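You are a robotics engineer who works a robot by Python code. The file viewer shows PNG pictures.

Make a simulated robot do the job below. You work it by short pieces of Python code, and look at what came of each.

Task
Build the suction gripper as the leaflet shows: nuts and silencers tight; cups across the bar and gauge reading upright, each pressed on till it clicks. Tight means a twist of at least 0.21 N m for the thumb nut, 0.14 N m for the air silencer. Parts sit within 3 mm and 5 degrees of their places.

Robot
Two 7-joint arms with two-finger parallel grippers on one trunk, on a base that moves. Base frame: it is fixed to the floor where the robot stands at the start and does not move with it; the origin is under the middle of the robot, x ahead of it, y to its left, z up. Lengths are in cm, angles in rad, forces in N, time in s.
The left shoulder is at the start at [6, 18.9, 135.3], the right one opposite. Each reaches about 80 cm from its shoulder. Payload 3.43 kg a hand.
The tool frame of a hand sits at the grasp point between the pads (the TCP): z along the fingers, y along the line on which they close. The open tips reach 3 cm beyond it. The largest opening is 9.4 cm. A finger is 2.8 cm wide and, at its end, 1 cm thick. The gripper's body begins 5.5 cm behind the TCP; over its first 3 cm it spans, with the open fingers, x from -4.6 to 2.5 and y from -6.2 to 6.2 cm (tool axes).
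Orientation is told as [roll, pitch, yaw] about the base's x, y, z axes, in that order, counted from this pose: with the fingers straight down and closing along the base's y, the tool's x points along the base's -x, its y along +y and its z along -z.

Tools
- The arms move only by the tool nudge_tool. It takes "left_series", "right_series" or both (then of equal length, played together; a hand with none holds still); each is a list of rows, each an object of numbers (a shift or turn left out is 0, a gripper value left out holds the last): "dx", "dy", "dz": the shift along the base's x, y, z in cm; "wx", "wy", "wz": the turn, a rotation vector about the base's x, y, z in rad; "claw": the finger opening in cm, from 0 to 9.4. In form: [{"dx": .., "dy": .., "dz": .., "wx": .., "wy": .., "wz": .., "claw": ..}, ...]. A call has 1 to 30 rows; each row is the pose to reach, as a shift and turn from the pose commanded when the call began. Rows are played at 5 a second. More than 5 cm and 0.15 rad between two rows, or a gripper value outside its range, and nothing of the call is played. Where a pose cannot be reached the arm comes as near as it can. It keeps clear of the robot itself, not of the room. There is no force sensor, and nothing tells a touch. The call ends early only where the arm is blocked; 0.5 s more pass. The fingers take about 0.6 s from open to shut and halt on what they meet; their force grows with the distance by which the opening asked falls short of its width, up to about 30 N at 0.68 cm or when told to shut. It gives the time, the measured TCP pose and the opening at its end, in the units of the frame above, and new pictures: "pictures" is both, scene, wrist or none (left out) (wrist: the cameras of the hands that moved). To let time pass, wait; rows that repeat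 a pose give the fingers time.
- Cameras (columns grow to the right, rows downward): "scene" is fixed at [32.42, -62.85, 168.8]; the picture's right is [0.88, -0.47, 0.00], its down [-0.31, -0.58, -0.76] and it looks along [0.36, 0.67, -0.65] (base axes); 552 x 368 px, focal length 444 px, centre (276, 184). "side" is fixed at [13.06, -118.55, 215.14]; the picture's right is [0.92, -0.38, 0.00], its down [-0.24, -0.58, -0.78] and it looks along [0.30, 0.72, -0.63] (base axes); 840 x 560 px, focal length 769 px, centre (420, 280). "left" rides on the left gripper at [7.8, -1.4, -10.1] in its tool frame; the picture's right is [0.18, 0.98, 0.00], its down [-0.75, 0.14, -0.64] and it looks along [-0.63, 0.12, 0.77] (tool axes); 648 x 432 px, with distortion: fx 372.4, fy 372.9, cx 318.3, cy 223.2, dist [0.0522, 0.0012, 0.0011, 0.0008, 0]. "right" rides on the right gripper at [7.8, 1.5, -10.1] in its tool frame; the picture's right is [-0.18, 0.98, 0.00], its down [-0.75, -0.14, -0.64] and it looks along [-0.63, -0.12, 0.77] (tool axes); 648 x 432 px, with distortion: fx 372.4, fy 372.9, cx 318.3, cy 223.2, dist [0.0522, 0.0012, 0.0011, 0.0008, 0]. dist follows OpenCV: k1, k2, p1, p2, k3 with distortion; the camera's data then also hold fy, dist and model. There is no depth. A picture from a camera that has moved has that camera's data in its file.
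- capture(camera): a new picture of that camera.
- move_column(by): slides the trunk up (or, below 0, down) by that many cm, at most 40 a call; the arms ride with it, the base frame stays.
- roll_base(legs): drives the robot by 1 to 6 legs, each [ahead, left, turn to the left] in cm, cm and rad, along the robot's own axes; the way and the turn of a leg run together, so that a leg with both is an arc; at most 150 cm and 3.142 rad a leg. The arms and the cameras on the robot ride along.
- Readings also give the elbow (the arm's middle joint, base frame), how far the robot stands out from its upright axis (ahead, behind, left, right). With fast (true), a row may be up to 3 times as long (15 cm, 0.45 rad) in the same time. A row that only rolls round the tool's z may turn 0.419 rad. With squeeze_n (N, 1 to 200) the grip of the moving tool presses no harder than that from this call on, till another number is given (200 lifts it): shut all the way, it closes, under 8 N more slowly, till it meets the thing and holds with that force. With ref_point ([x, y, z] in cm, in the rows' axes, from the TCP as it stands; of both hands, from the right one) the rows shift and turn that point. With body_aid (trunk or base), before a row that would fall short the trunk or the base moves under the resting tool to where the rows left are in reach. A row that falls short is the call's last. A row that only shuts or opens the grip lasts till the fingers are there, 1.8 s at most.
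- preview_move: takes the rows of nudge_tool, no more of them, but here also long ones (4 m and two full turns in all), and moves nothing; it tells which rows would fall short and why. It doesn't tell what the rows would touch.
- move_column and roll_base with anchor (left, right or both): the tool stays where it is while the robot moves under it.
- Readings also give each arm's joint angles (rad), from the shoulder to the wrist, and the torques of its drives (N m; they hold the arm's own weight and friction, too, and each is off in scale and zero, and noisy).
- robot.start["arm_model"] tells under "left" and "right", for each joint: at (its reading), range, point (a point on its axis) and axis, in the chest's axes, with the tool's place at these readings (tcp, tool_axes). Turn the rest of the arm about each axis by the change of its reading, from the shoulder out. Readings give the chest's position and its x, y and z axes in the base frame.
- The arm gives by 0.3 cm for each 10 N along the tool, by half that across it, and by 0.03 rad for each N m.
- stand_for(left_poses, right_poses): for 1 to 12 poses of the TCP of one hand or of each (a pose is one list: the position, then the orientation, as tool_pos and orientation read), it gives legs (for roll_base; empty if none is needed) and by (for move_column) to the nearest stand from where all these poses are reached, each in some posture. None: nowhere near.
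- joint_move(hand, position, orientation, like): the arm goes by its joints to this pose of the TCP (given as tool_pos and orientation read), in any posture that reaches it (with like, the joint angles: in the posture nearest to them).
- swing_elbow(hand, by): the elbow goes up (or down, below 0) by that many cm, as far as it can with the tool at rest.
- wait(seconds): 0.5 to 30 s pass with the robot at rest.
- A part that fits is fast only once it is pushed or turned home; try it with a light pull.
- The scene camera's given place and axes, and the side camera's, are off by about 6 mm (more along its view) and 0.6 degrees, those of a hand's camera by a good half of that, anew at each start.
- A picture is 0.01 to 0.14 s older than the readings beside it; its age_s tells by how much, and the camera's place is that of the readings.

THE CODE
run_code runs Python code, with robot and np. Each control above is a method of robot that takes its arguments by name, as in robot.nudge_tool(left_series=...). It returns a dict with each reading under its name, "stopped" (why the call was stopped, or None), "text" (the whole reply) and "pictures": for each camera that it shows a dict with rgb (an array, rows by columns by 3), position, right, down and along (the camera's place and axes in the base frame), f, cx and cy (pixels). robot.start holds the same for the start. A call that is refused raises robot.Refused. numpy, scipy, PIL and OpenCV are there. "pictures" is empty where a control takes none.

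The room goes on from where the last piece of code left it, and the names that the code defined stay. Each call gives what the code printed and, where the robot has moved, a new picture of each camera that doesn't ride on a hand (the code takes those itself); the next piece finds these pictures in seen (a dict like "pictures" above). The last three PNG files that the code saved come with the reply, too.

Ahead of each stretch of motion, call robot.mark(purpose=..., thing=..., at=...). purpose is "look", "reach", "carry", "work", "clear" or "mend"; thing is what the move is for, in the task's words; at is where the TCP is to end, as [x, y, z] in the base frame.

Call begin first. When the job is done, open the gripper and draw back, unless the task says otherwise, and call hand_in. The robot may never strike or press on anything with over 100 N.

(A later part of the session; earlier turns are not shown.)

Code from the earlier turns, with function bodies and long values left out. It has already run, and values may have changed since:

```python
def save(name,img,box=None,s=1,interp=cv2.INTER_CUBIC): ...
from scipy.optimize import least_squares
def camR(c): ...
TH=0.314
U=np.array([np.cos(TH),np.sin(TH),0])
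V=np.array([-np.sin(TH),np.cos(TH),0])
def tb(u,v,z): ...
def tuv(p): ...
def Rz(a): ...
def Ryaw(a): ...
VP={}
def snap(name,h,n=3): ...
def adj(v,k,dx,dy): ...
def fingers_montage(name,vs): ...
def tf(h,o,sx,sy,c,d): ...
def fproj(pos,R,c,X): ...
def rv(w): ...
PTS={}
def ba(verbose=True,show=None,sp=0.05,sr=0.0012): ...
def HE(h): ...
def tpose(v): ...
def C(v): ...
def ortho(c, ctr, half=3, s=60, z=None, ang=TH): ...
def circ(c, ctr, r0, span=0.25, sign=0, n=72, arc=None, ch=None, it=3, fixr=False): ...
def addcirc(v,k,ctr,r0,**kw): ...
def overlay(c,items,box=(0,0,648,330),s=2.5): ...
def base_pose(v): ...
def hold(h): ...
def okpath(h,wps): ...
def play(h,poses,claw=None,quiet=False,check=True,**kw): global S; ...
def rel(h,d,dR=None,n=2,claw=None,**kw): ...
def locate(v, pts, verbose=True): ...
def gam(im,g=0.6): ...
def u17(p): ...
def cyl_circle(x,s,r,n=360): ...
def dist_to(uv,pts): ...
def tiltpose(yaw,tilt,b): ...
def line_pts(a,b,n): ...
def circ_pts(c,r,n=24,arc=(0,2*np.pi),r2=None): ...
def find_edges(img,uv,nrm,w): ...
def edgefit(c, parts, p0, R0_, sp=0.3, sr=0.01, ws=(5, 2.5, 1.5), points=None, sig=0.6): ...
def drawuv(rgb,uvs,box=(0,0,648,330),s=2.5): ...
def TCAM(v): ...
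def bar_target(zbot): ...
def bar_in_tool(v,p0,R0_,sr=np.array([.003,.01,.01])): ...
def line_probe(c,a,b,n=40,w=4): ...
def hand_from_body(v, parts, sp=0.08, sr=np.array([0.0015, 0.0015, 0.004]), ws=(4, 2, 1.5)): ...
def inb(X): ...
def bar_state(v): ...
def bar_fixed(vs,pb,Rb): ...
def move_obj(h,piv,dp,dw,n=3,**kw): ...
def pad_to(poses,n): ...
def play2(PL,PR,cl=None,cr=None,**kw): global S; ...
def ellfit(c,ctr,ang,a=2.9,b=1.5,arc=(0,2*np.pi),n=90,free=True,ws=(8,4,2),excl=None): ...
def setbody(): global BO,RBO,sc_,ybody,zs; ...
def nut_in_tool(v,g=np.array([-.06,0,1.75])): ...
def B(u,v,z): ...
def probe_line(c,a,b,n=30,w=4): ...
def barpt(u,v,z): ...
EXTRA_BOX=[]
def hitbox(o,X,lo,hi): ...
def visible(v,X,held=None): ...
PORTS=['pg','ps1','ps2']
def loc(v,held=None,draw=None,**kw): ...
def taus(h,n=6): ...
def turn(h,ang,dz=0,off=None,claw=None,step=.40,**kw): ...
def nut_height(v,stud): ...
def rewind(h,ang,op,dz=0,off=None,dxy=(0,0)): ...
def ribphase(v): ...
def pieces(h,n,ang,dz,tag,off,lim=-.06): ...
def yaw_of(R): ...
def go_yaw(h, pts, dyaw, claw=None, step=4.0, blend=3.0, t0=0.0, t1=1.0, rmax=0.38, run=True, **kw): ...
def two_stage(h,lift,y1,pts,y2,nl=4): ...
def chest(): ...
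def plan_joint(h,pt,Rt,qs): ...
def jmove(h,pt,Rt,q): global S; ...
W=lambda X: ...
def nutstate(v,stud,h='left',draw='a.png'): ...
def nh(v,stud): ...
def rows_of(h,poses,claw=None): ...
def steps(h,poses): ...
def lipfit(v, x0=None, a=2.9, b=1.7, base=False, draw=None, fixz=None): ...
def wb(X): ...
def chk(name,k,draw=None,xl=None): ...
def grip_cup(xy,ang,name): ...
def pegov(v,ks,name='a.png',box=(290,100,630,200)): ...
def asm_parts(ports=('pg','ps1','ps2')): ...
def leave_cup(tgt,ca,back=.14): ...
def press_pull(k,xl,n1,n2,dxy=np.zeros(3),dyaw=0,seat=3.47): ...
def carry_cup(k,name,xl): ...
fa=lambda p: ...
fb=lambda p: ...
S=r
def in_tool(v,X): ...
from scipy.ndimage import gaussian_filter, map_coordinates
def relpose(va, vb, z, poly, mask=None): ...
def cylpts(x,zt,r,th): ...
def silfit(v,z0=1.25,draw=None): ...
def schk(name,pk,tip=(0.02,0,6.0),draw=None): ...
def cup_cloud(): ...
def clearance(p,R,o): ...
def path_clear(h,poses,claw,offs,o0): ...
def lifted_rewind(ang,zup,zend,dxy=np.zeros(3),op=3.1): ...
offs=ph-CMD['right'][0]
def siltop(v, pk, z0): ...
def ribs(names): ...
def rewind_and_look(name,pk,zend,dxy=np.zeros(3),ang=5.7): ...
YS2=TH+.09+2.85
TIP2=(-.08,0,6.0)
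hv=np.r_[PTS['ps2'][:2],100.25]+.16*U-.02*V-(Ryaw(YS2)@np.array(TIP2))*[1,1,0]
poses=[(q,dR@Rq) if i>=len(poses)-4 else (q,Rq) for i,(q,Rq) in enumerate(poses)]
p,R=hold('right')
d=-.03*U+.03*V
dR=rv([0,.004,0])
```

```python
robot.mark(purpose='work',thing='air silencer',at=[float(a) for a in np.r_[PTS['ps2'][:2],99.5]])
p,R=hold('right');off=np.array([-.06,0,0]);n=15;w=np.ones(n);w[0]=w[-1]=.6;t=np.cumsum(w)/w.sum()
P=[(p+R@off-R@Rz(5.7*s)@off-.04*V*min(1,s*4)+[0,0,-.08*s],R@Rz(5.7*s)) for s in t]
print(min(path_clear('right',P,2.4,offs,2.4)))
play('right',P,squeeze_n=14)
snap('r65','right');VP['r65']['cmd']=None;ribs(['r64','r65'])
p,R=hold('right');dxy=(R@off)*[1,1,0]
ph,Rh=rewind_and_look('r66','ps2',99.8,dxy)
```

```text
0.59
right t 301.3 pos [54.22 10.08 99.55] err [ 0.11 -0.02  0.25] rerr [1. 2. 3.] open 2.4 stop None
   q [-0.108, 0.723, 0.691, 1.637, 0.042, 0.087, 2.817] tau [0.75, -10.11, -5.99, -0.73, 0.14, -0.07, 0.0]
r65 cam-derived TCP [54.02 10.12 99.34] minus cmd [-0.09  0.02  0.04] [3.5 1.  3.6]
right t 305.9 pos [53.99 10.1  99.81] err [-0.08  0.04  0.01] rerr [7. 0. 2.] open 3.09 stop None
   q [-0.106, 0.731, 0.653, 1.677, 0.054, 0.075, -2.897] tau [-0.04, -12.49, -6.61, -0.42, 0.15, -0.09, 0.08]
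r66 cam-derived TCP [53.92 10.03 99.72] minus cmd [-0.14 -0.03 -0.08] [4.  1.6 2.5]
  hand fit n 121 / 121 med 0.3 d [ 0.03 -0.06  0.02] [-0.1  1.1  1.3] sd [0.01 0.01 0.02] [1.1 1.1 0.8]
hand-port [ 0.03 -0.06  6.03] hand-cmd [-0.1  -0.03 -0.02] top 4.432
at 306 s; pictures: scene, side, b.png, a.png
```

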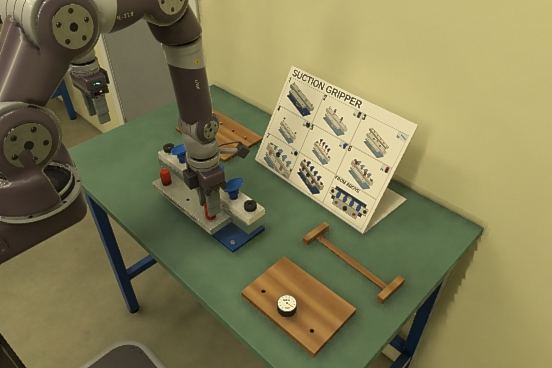

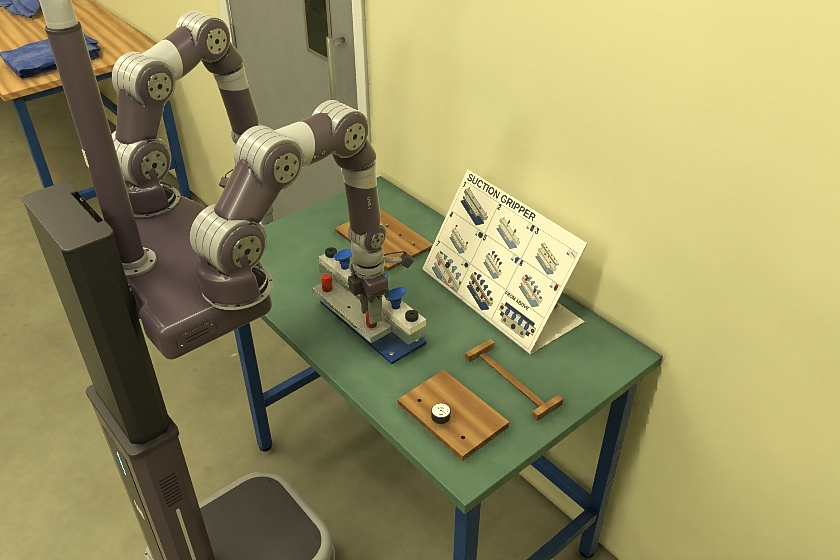

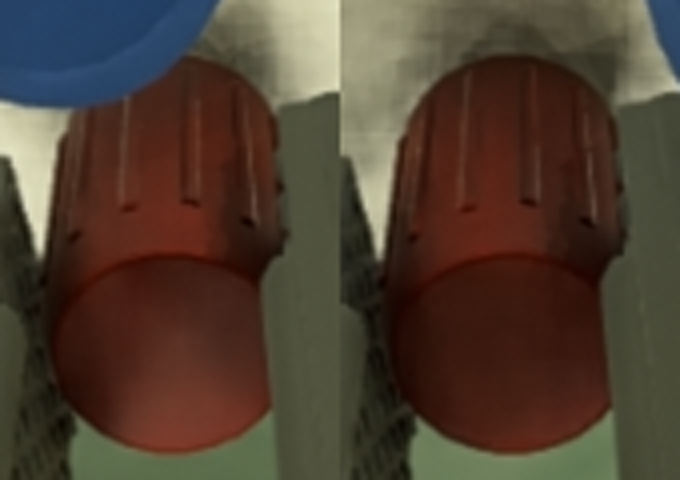

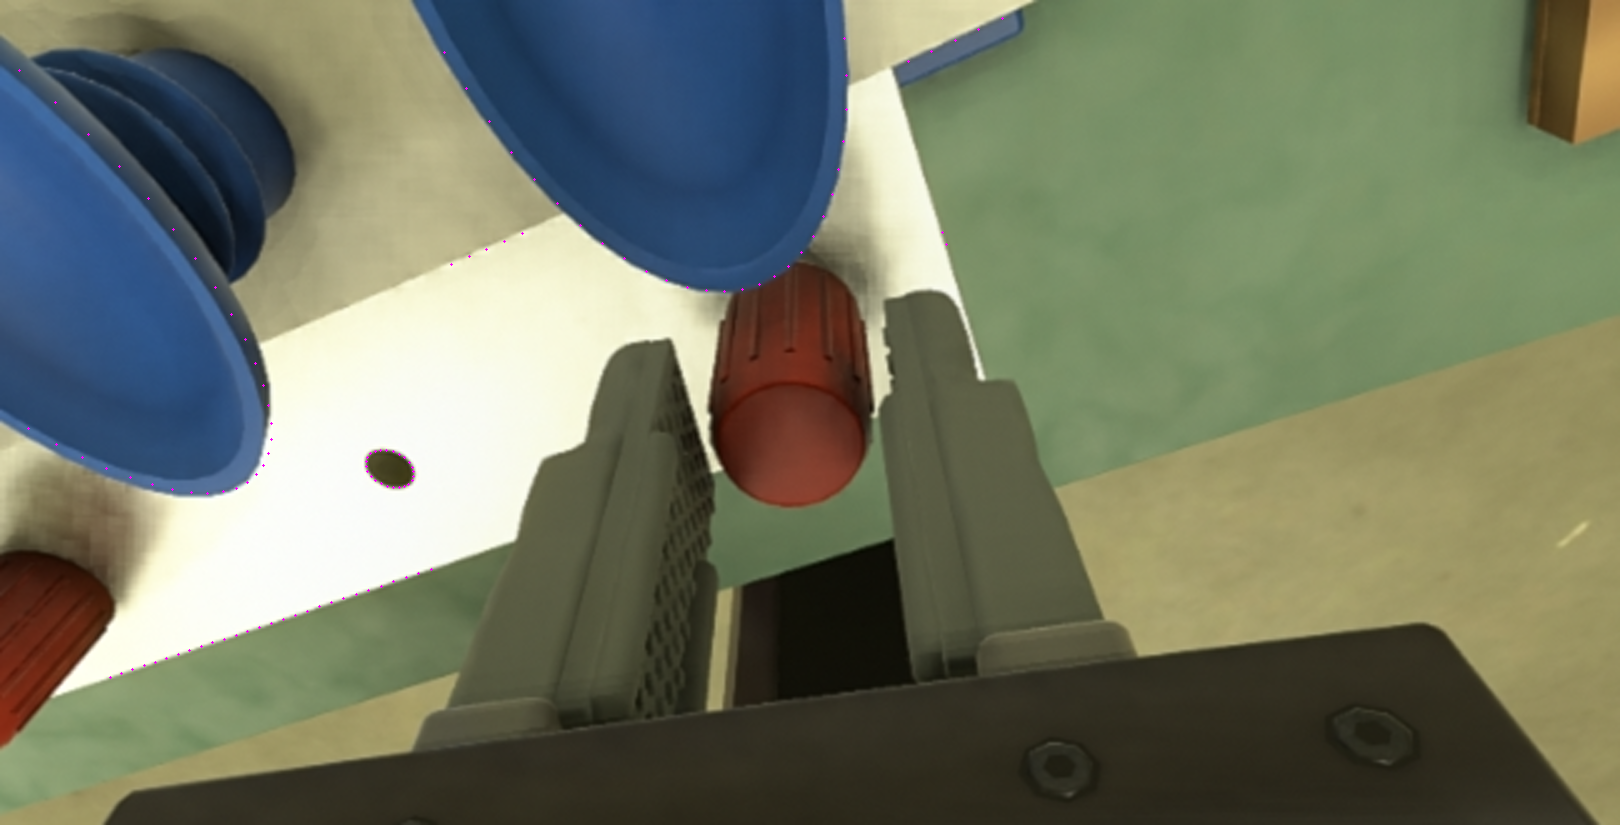

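```python
def stroke(n1,n2,dz=-.12,ang=-5.7,sq=14):
    play('right',[hold('right')],0,squeeze_n=sq,quiet=True)
    snap(n1,'right');VP[n1]['cmd']=None
    turn('right',ang,dz=dz)
    snap(n2,'right');VP[n2]['cmd']=None
    return S['right_joint torques'][6]
t7=stroke('r67','r68');assert t7<.17
ph,Rh=rewind_and_look('r69','ps2',99.7,.02*V)
assert np.linalg.norm((ph-PTS['ps2'])[:2])<.2
t7=stroke('r70','r71');ribs(['r67','r68','r70','r71']);assert t7<.17
ph,Rh=rewind_and_look('r72','ps2',99.6)
```

```text
r67 cam-derived TCP [53.97 10.08 99.76] minus cmd [-0.09  0.02 -0.04] [3.5 1.8 0.8]
right t 310.7 pos [53.92 10.1  99.74] err [-0.15  0.04  0.06] rerr [ 8. -7. 12.] open 2.42 stop None
   q [-0.11, 0.876, 0.387, 1.864, 1.703, 0.003, 1.147] tau [-0.13, -12.75, -6.18, -0.48, 0.02, -0.15, 0.0]
r68 cam-derived TCP [54.07 10.13 99.69] minus cmd [0.   0.07 0.01] [ 8.2 -7.3 11.6]
right t 315.4 pos [53.94 10.15 99.84] err [-0.12  0.07  0.14] rerr [-4.  5. -3.] open 3.09 stop None
   q [-0.112, 0.983, 0.188, 1.972, -1.211, 0.0, -1.623] tau [0.06, -12.51, -6.67, -0.47, 0.13, 0.02, 0.11]
r69 cam-derived TCP [53.83 10.17 99.76] minus cmd [-0.23  0.09  0.06] [-2.1  5.5 -1.8]
  hand fit n 120 / 121 med 0.28 d [ 0.08 -0.07  0.07] [-0.3 -0.   1.9] sd [0.01 0.01 0.02] [1.1 1.  0.8]
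hand-port [0.04 0.03 6.11] hand-cmd [-0.08  0.04  0.17] top 4.346
r70 cam-derived TCP [53.92 10.11 99.8 ] minus cmd [-0.14  0.03  0.1 ] [ 1.4  5.1 -3.4]
right t 320.0 pos [54.03 10.05 99.75] err [-0.03 -0.03  0.17] rerr [-2.  8. -3.] open 2.38 stop None
   q [-0.112, 0.981, 0.213, 1.95, 1.381, 0.002, 1.487] tau [-0.58, -13.92, -8.1, -2.09, 0.15, 0.5, 0.05]
r71 cam-derived TCP [54.04 10.13 99.7 ] minus cmd [-0.02  0.05  0.12] [ 0.1  8.3 -7. ]
right t 324.7 pos [54.06 10.07 99.8 ] err [ 0.   -0.01  0.2 ] rerr [-0. -0. -3.] open 3.09 stop None
   q [-0.112, 0.941, 0.286, 1.909, -1.47, 0.0, -1.365] tau [0.23, -12.15, -6.38, -0.47, 0.08, 0.0, 0.07]
r72 cam-derived TCP [53.95 10.   99.68] minus cmd [-0.11 -0.09  0.08] [-1.1 -0.6 -1.9]
  hand fit n 121 / 122 med 0.16 d [-0.11  0.07 -0.21] [ 4.2  4.2 -0.6] sd [0.01 0.01 0.02] [1.5 1.1 0.8]
hand-port [-0.02  0.05  5.77] hand-cmd [-0.15  0.07 -0.07] top 4.164
at 325 s; pictures: scene, side, b.png, a.png
```

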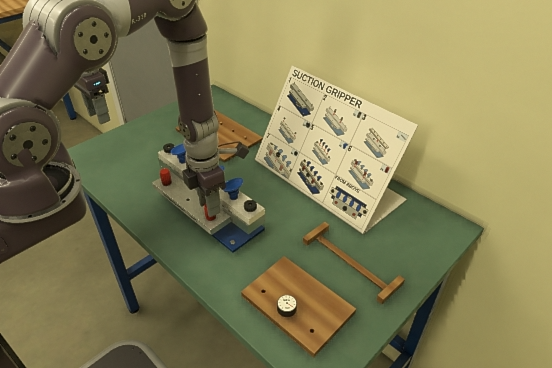

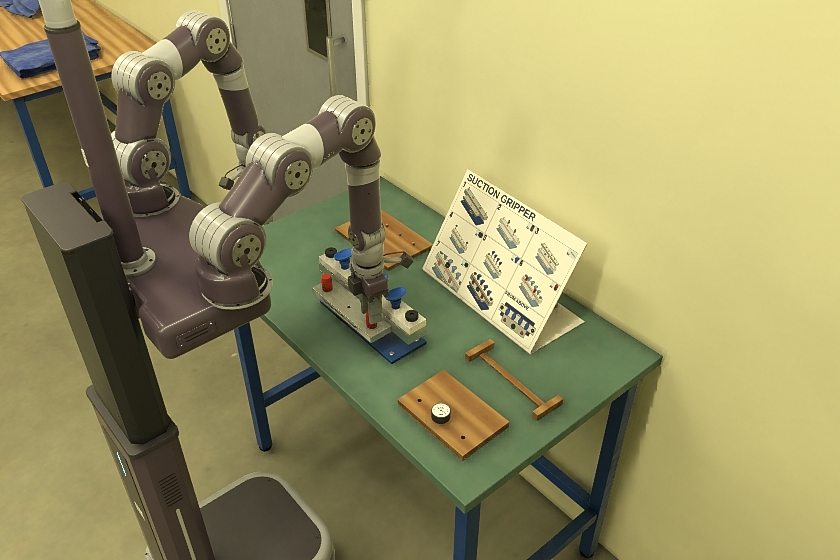

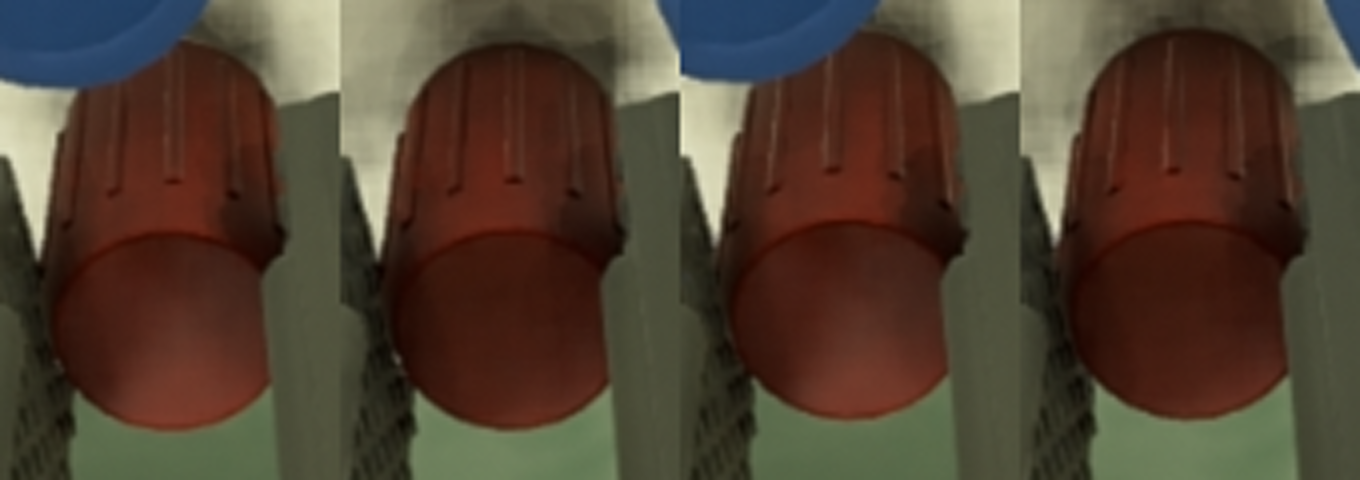

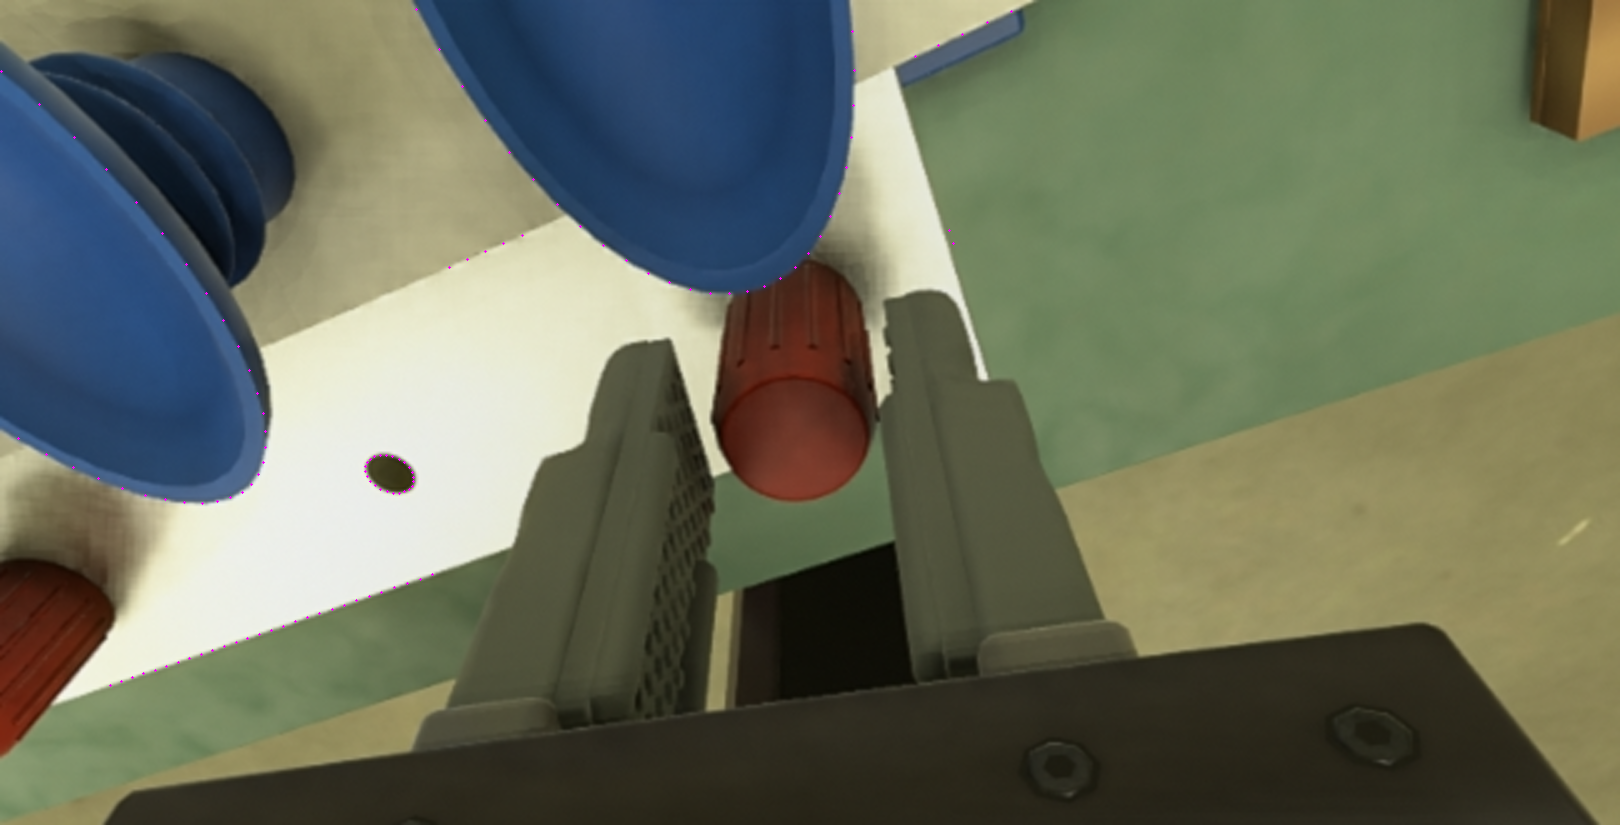

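```python
t7=stroke('r73','r74',dz=-.14)
print(S['right_joint torques']);assert t7<.2
ph,Rh=rewind_and_look('r75','ps2',99.45)
assert np.linalg.norm((ph-PTS['ps2'])[:2])<.2
t7=stroke('r76','r77',dz=-.05,ang=-2.45,sq=19);ribs(['r73','r74','r76','r77'])
```

```text
r73 cam-derived TCP [53.94  9.95 99.62] minus cmd [-0.12 -0.13  0.02] [ 1.3 -0.6 -2.5]
right t 329.5 pos [54.   10.03 99.46] err [-0.06 -0.05  0.  ] rerr [-3.  3. -1.] open 2.41 stop None
   q [-0.113, 0.963, 0.243, 1.936, 1.309, -0.002, 1.559] tau [-0.73, -13.74, -6.68, -1.52, -0.02, -0.07, 0.01]
r74 cam-derived TCP [53.93 10.02 99.52] minus cmd [-0.13 -0.06  0.06] [-2.6  3.4 -0.2]
[-0.73, -13.74, -6.68, -1.52, -0.02, -0.07, 0.01]
right t 334.4 pos [53.97 10.02 99.47] err [-0.09 -0.06  0.02] rerr [-2.  4.  1.] open 3.05 stop None
   q [-0.112, 0.97, 0.232, 1.941, -1.484, 0.0, -1.351] tau [0.49, -12.41, -6.43, -1.14, 0.04, 0.03, 0.03]
r75 cam-derived TCP [53.9  10.05 99.53] minus cmd [-0.16 -0.03  0.08] [-1.8  3.4  1.6]
  hand fit n 120 / 120 med 0.16 d [-0.07  0.09 -0.14] [ 3.3  4.4 -1.5] sd [0.01 0.01 0.02] [1.5 1.  0.7]
hand-port [-0.05  0.09  5.6 ] hand-cmd [-0.18  0.1  -0.09] top 4.049
r76 cam-derived TCP [53.94 10.   99.39] minus cmd [-0.12 -0.08 -0.06] [2.9 4.6 0.8]
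right t 337.3 pos [53.99 10.02 99.39] err [-0.07 -0.06 -0.01] rerr [-1.  3.  8.] open 2.37 stop None
   q [-0.113, 0.939, 0.293, 1.906, -0.257, 0.003, -0.134] tau [-0.82, -15.1, -7.52, -0.27, 0.32, 0.44, 0.3]
r77 cam-derived TCP [54.04 10.09 99.43] minus cmd [-0.02  0.01  0.03] [-1.2  4.4  7.7]
at 337 s; pictures: scene, side, a.png, b.png
```

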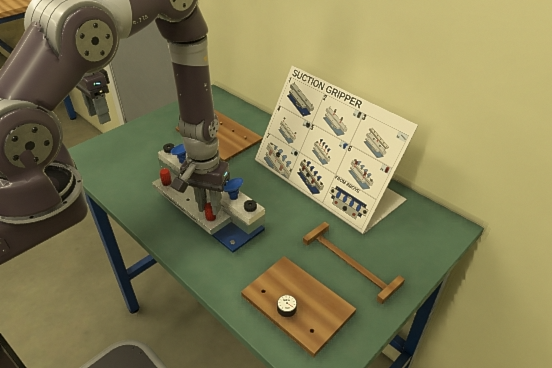

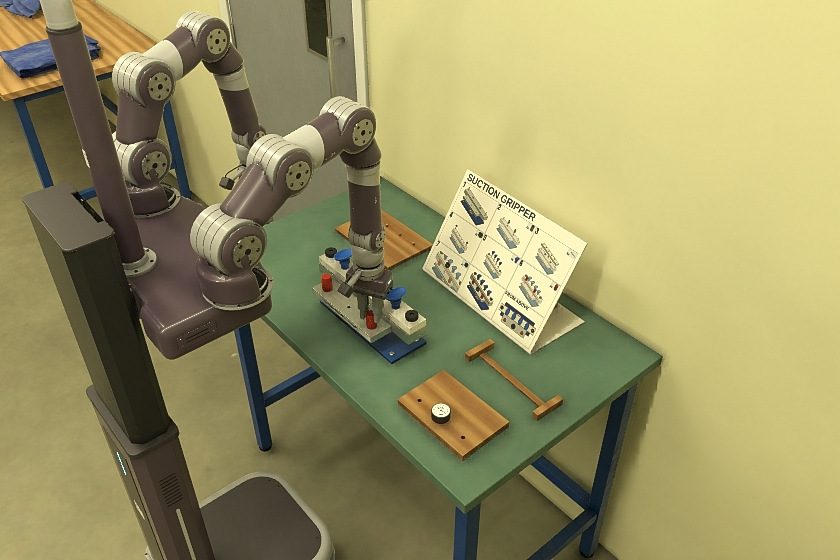

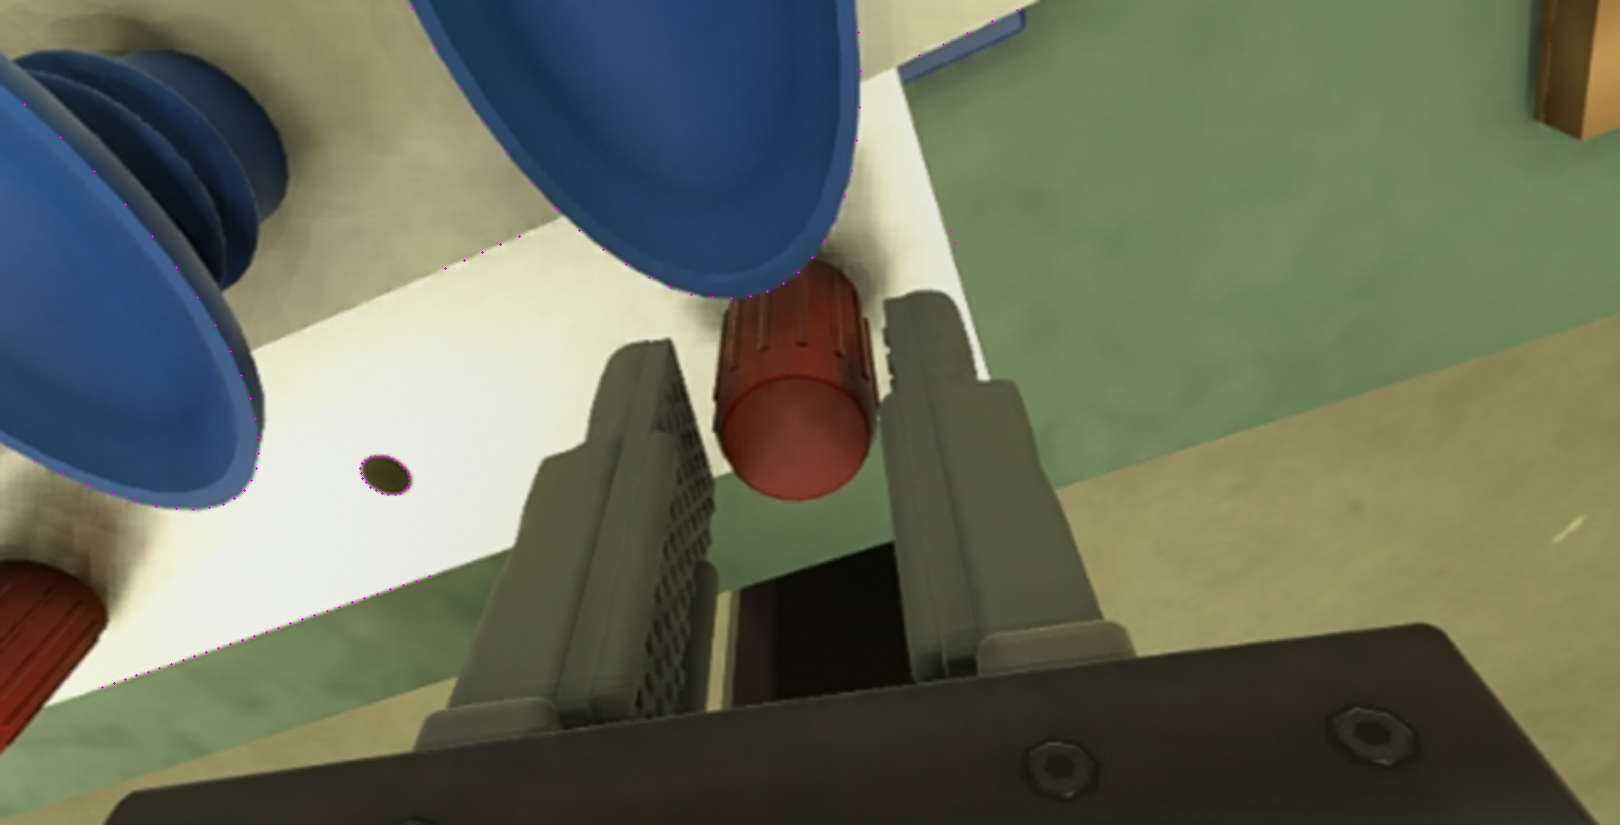

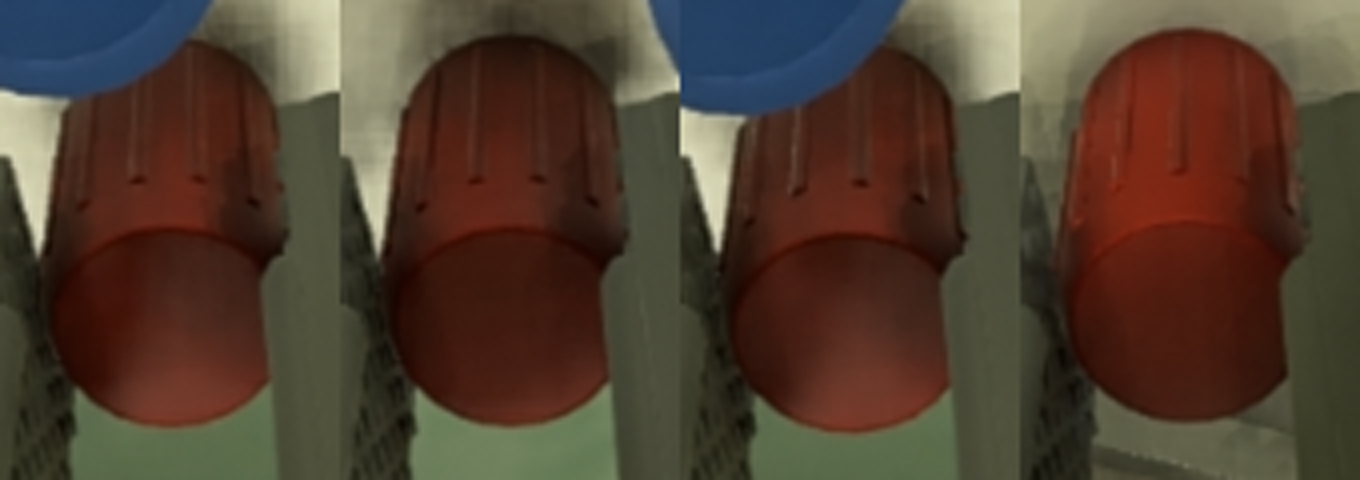

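```python
turn('right',-.25)
snap('r78','right');VP['r78']['cmd']=None;ribs(['r76','r77','r78'])
g0=np.array([60.09,-16.61,89.5])
for v in('r59','r60','r35'):
    ctr,r_,e=circ(C(v),g0,1.9,span=.4,sign=-1);print(v,ctr,r_,e)
save('a.png',np.hstack([ortho(C(v),circ(C(v),g0,1.9,span=.4,sign=-1)[0],2.4,100) for v in('r59','r35','r2')]))
```

```text
right t 338.0 pos [53.86  9.97 99.52] err [-0.2  -0.11  0.12] rerr [-1.  3.  3.] open 2.38 stop None
   q [-0.113, 0.911, 0.339, 1.881, -0.136, 0.009, -0.002] tau [-0.33, -13.82, -6.09, 0.36, 0.28, 0.42, 0.31]
r78 cam-derived TCP [54.05 10.18 99.49] minus cmd [-0.01  0.1   0.09] [0.6 1.3 4. ]
r59 [ 60.14 -16.63  89.5 ] 1.898343051141557 0.009251380198316173
r60 [ 60.1 -16.6  89.5] 1.863700456081014 0.03033906613213533
r35 [ 60.1  -16.67  89.5 ] 1.9089102790344676 0.009614359227995362
at 338 s; pictures: scene, side, b.png, a.png
```

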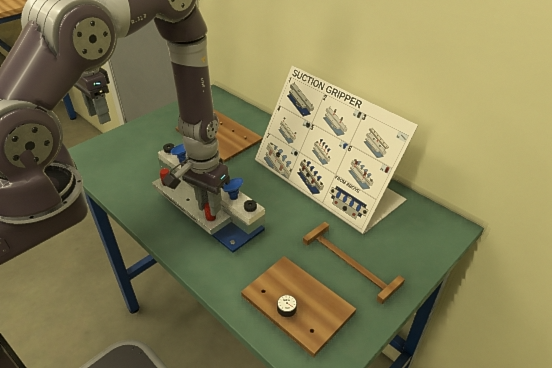

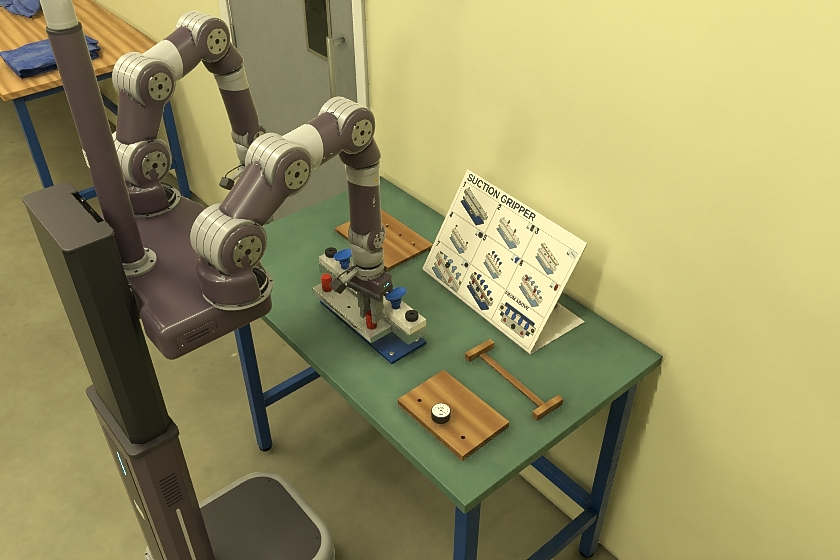

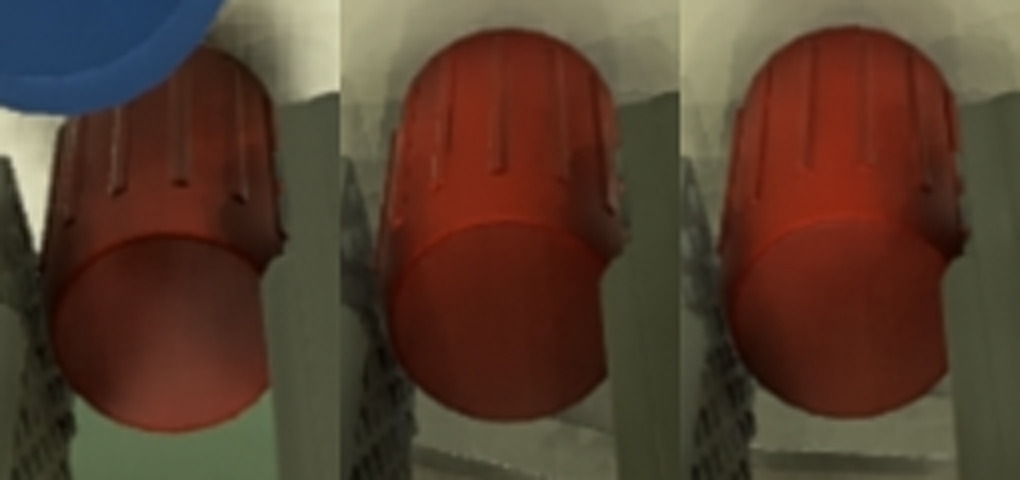

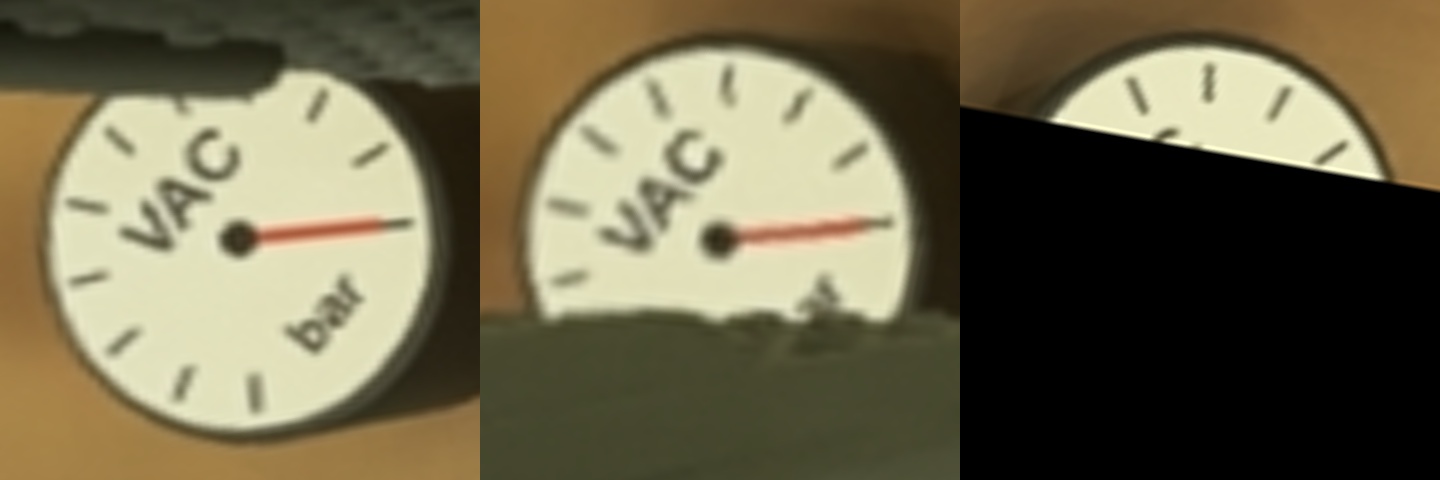

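```python
p,R=hold('right')
robot.mark(purpose='clear',thing='air silencer',at=[float(a) for a in np.r_[p[:2],101.6]])
P=[(p,R),(p+[0,0,.3],R),(p+[0,0,1.3],R),(p+[0,0,2.2]-U*.3,R)]
print(min(path_clear('right',P,3.3,offs,2.4)))
play('right',P,3.3)
EXTRA_BOX.append(([-7.8,-10.4,-1.3],[-5,-7.6,3.0]));PORTS[:]=['pg']
g0=np.array([60.12,-16.63,89.5]);p,R=hold('right');tg=np.r_[g0[:2],94.3]+[.15,0,0]
poses=go_yaw('right',[tb(10.5,-17,102),tg+V*2+[0,0,2.8],tg],TH+.88-yaw_of(R),step=4.0,blend=3,t0=.05,t1=.92,run=False)
print(steps('right',poses),min(path_clear('right',poses,5.2,offs,3.3)))
robot.mark(purpose='reach',thing='gauge',at=[float(a) for a in np.r_[g0[:2],90.7]])
play('right',poses,[3.3,4.0]+[5.2]*(len(poses)-2))
c=snap('r79','right')
ctr,r_,e=circ(C('r79'),g0,1.9,span=.3,sign=-1);print(ctr,r_,e,in_tool('r79',ctr))
save('a.png',overlay(C('r79'),[(ctr,r_,(0,255,255))]))
```

```text
1.73
right t 340.0 pos [ 53.55   9.9  101.82] err [-0.22 -0.09  0.22] rerr [-4.  4.  3.] open 3.29 stop None
   q [-0.112, 0.871, 0.272, 1.977, -0.08, 0.021, -0.058] tau [0.04, -12.13, -6.45, -0.49, 0.08, 0.04, -0.02]
[(1.92, 0.031), (3.94, 0.072), (3.86, 0.087), (3.88, 0.095), (3.9, 0.098), (3.8, 0.094), (3.83, 0.083), (2.76, 0.066), (1.42, 0.015)] 2.28
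right t 343.3 pos [ 60.03 -16.72  94.32] err [-0.24 -0.09  0.02] rerr [-5. -2. -3.] open 5.17 stop None
   q [0.663, 1.433, -0.215, 1.815, -0.012, 0.099, -1.536] tau [-0.13, -13.98, -6.55, -1.31, -0.02, -0.02, 0.07]
r79 cam-derived TCP [ 60.17 -16.48  94.18] minus cmd [-0.1   0.15 -0.12] [-5.8 -2.9 -0.7]
[ 60.01 -16.53  89.5 ] 1.8997068177028904 0.0020347422034820983 [-0.03  0.19  4.76]
at 343 s; pictures: scene, side, a.png
```

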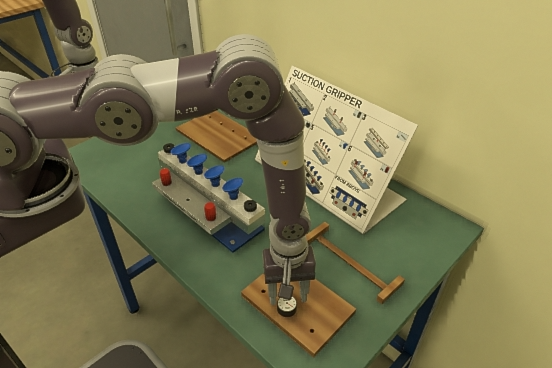

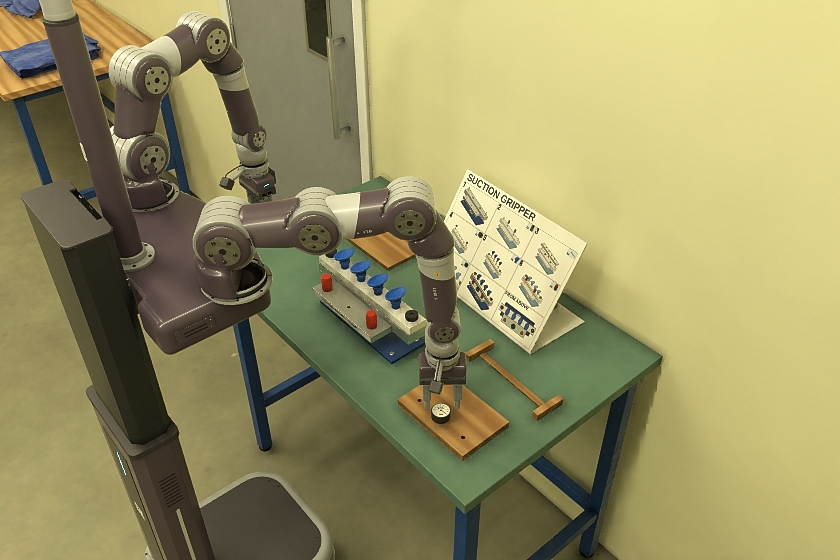

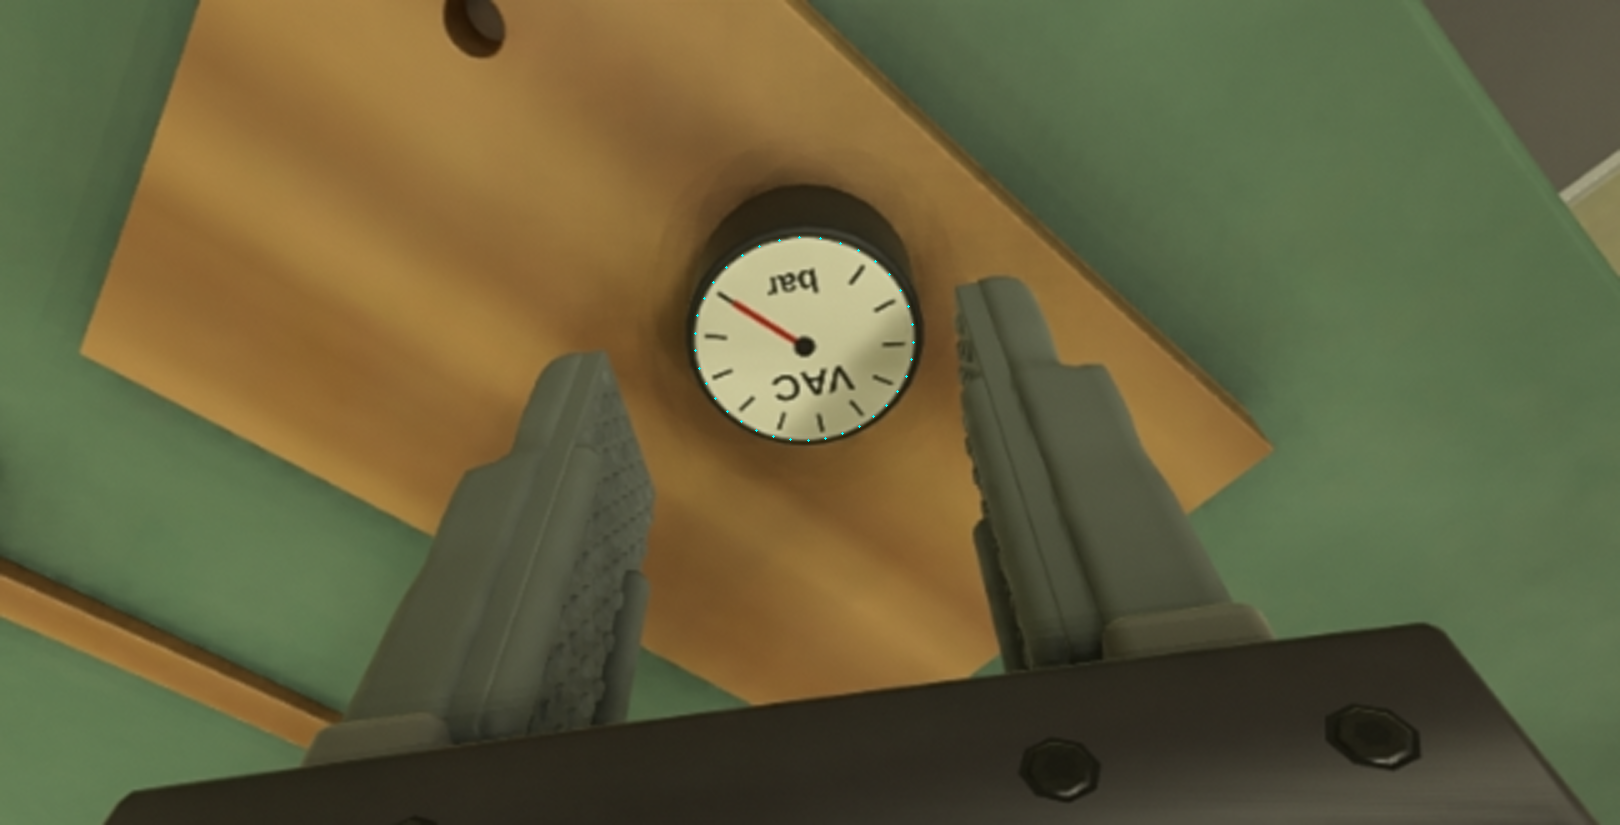

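```python
def dial(v,z0,draw=None):
    # centre, depth (r=1.9) and turn of the dial in the tool frame, from rim and ticks
    t=TCAM(v);tR=camR(t);pj=lambda X:fproj(t['position'],tR,t,X);x=np.array([0,0,z0,0,0.]);th=np.linspace(0,2*np.pi,90,endpoint=False)
    P=lambda x,th,r=1.9:x[:3]+np.stack([r*np.cos(th),r*np.sin(th),0*th],1)@rv([x[3],x[4],0]).T
    G=t['rgb'].astype(np.float32).mean(2);G3=np.dstack([np.clip(G,40,110)]*3)
    for w in(8,4,2,2):
        uv=pj(P(x,th));d=pj(P(x,th+.01))-uv;d/=np.linalg.norm(d,axis=1)[:,None];nrm=np.stack([-d[:,1],d[:,0]],1)
        E,ok=find_edges(t['rgb'] if w<=4 else G3,uv,nrm,w)
        s=least_squares(lambda y:np.r_[((pj(P(y,th[ok]))-E[ok])*nrm[ok]).sum(1)/.2,y[3:]/.004],x,loss='cauchy',f_scale=1.5);x=s.x
    a=np.linspace(-.25,.25,201);sc_=[]
    for da in a:
        tk=np.pi+da+np.radians(np.arange(-135,136,27));U_=np.vstack([pj(P(x,tk,r)) for r in(1.45,1.52,1.6,1.67)])
        sc_.append(map_coordinates(G,[U_[:,1],U_[:,0]],order=1).mean())
    sc_=gaussian_filter(np.array(sc_),3);da=a[np.argmin(sc_)]
    print(' dial',v,np.round(x[:3],3),np.round(x[3:]*1000),'turn (tool z)',round(da,4),'med',round(float(np.median(np.abs(s.fun[:-2]))*.2),3))
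    if draw:
        tk=np.pi+da+np.radians(np.arange(-135,136,27))
        save(draw,drawuv(t['rgb'],[pj(P(x,th)),np.vstack([pj(P(x,tk,r)) for r in(1.25,1.8)])],box=(230,80,410,250),s=6))
    return x,da
xg,da=dial('r79',4.76)
p,R=hold('right');pv,Rv=tpose('r79');d=(Rv@xg[:3])*[1,1,0]*.8;G=p+d+[0,0,-(xg[2]-1.3)]
play('right',[(p+(G-p)*np.array([s,s,t]),R) for s,t in((.7,.25),(1,.6),(1,.87),(1,1))],5.2)
c=snap('r80','right');xg,da=dial('r80',1.3,'a.png')
if np.abs(xg[:2]).max()<.2:
    play('right',[hold('right')],0,squeeze_n=22)
    c=snap('r81','right');xg,da=dial('r81',xg[2],'b.png')
```

```text
dial r79 [-0.03  0.19  4.76] [-3.  1.] turn (tool z) -0.005 med 0.037
right t 344.4 pos [ 60.01 -16.5   90.95] err [-0.14  0.07  0.11] rerr [-5. -2. -3.] open 5.17 stop None
   q [0.661, 1.527, -0.199, 1.721, -0.016, 0.086, -1.532] tau [-0.4, -15.2, -6.6, -0.72, -0.02, -0.03, 0.07]
r80 cam-derived TCP [ 60.01 -16.53  90.93] minus cmd [-0.14  0.04  0.09] [-4.3 -0.3 -2. ]
 dial r80 [0.03 0.01 1.43] [-3. -1.] turn (tool z) -0.005 med 0.05
right t 345.2 pos [ 60.02 -16.51  90.94] err [-0.13  0.06  0.1 ] rerr [-5.  3. -1.] open 4.05 stop None
   q [0.66, 1.529, -0.201, 1.717, -0.019, 0.091, -1.527] tau [-0.68, -14.2, -7.15, -1.09, 0.03, 0.05, 0.14]
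r81 cam-derived TCP [ 60.08 -16.45  90.86] minus cmd [-0.07  0.12  0.02] [-2.2  1.1 -2.1]
 dial r81 [0.05 0.01 1.44] [ 5. -4.] turn (tool z) -0.005 med 0.05
at 345 s; pictures: scene, side, a.png, b.png
```

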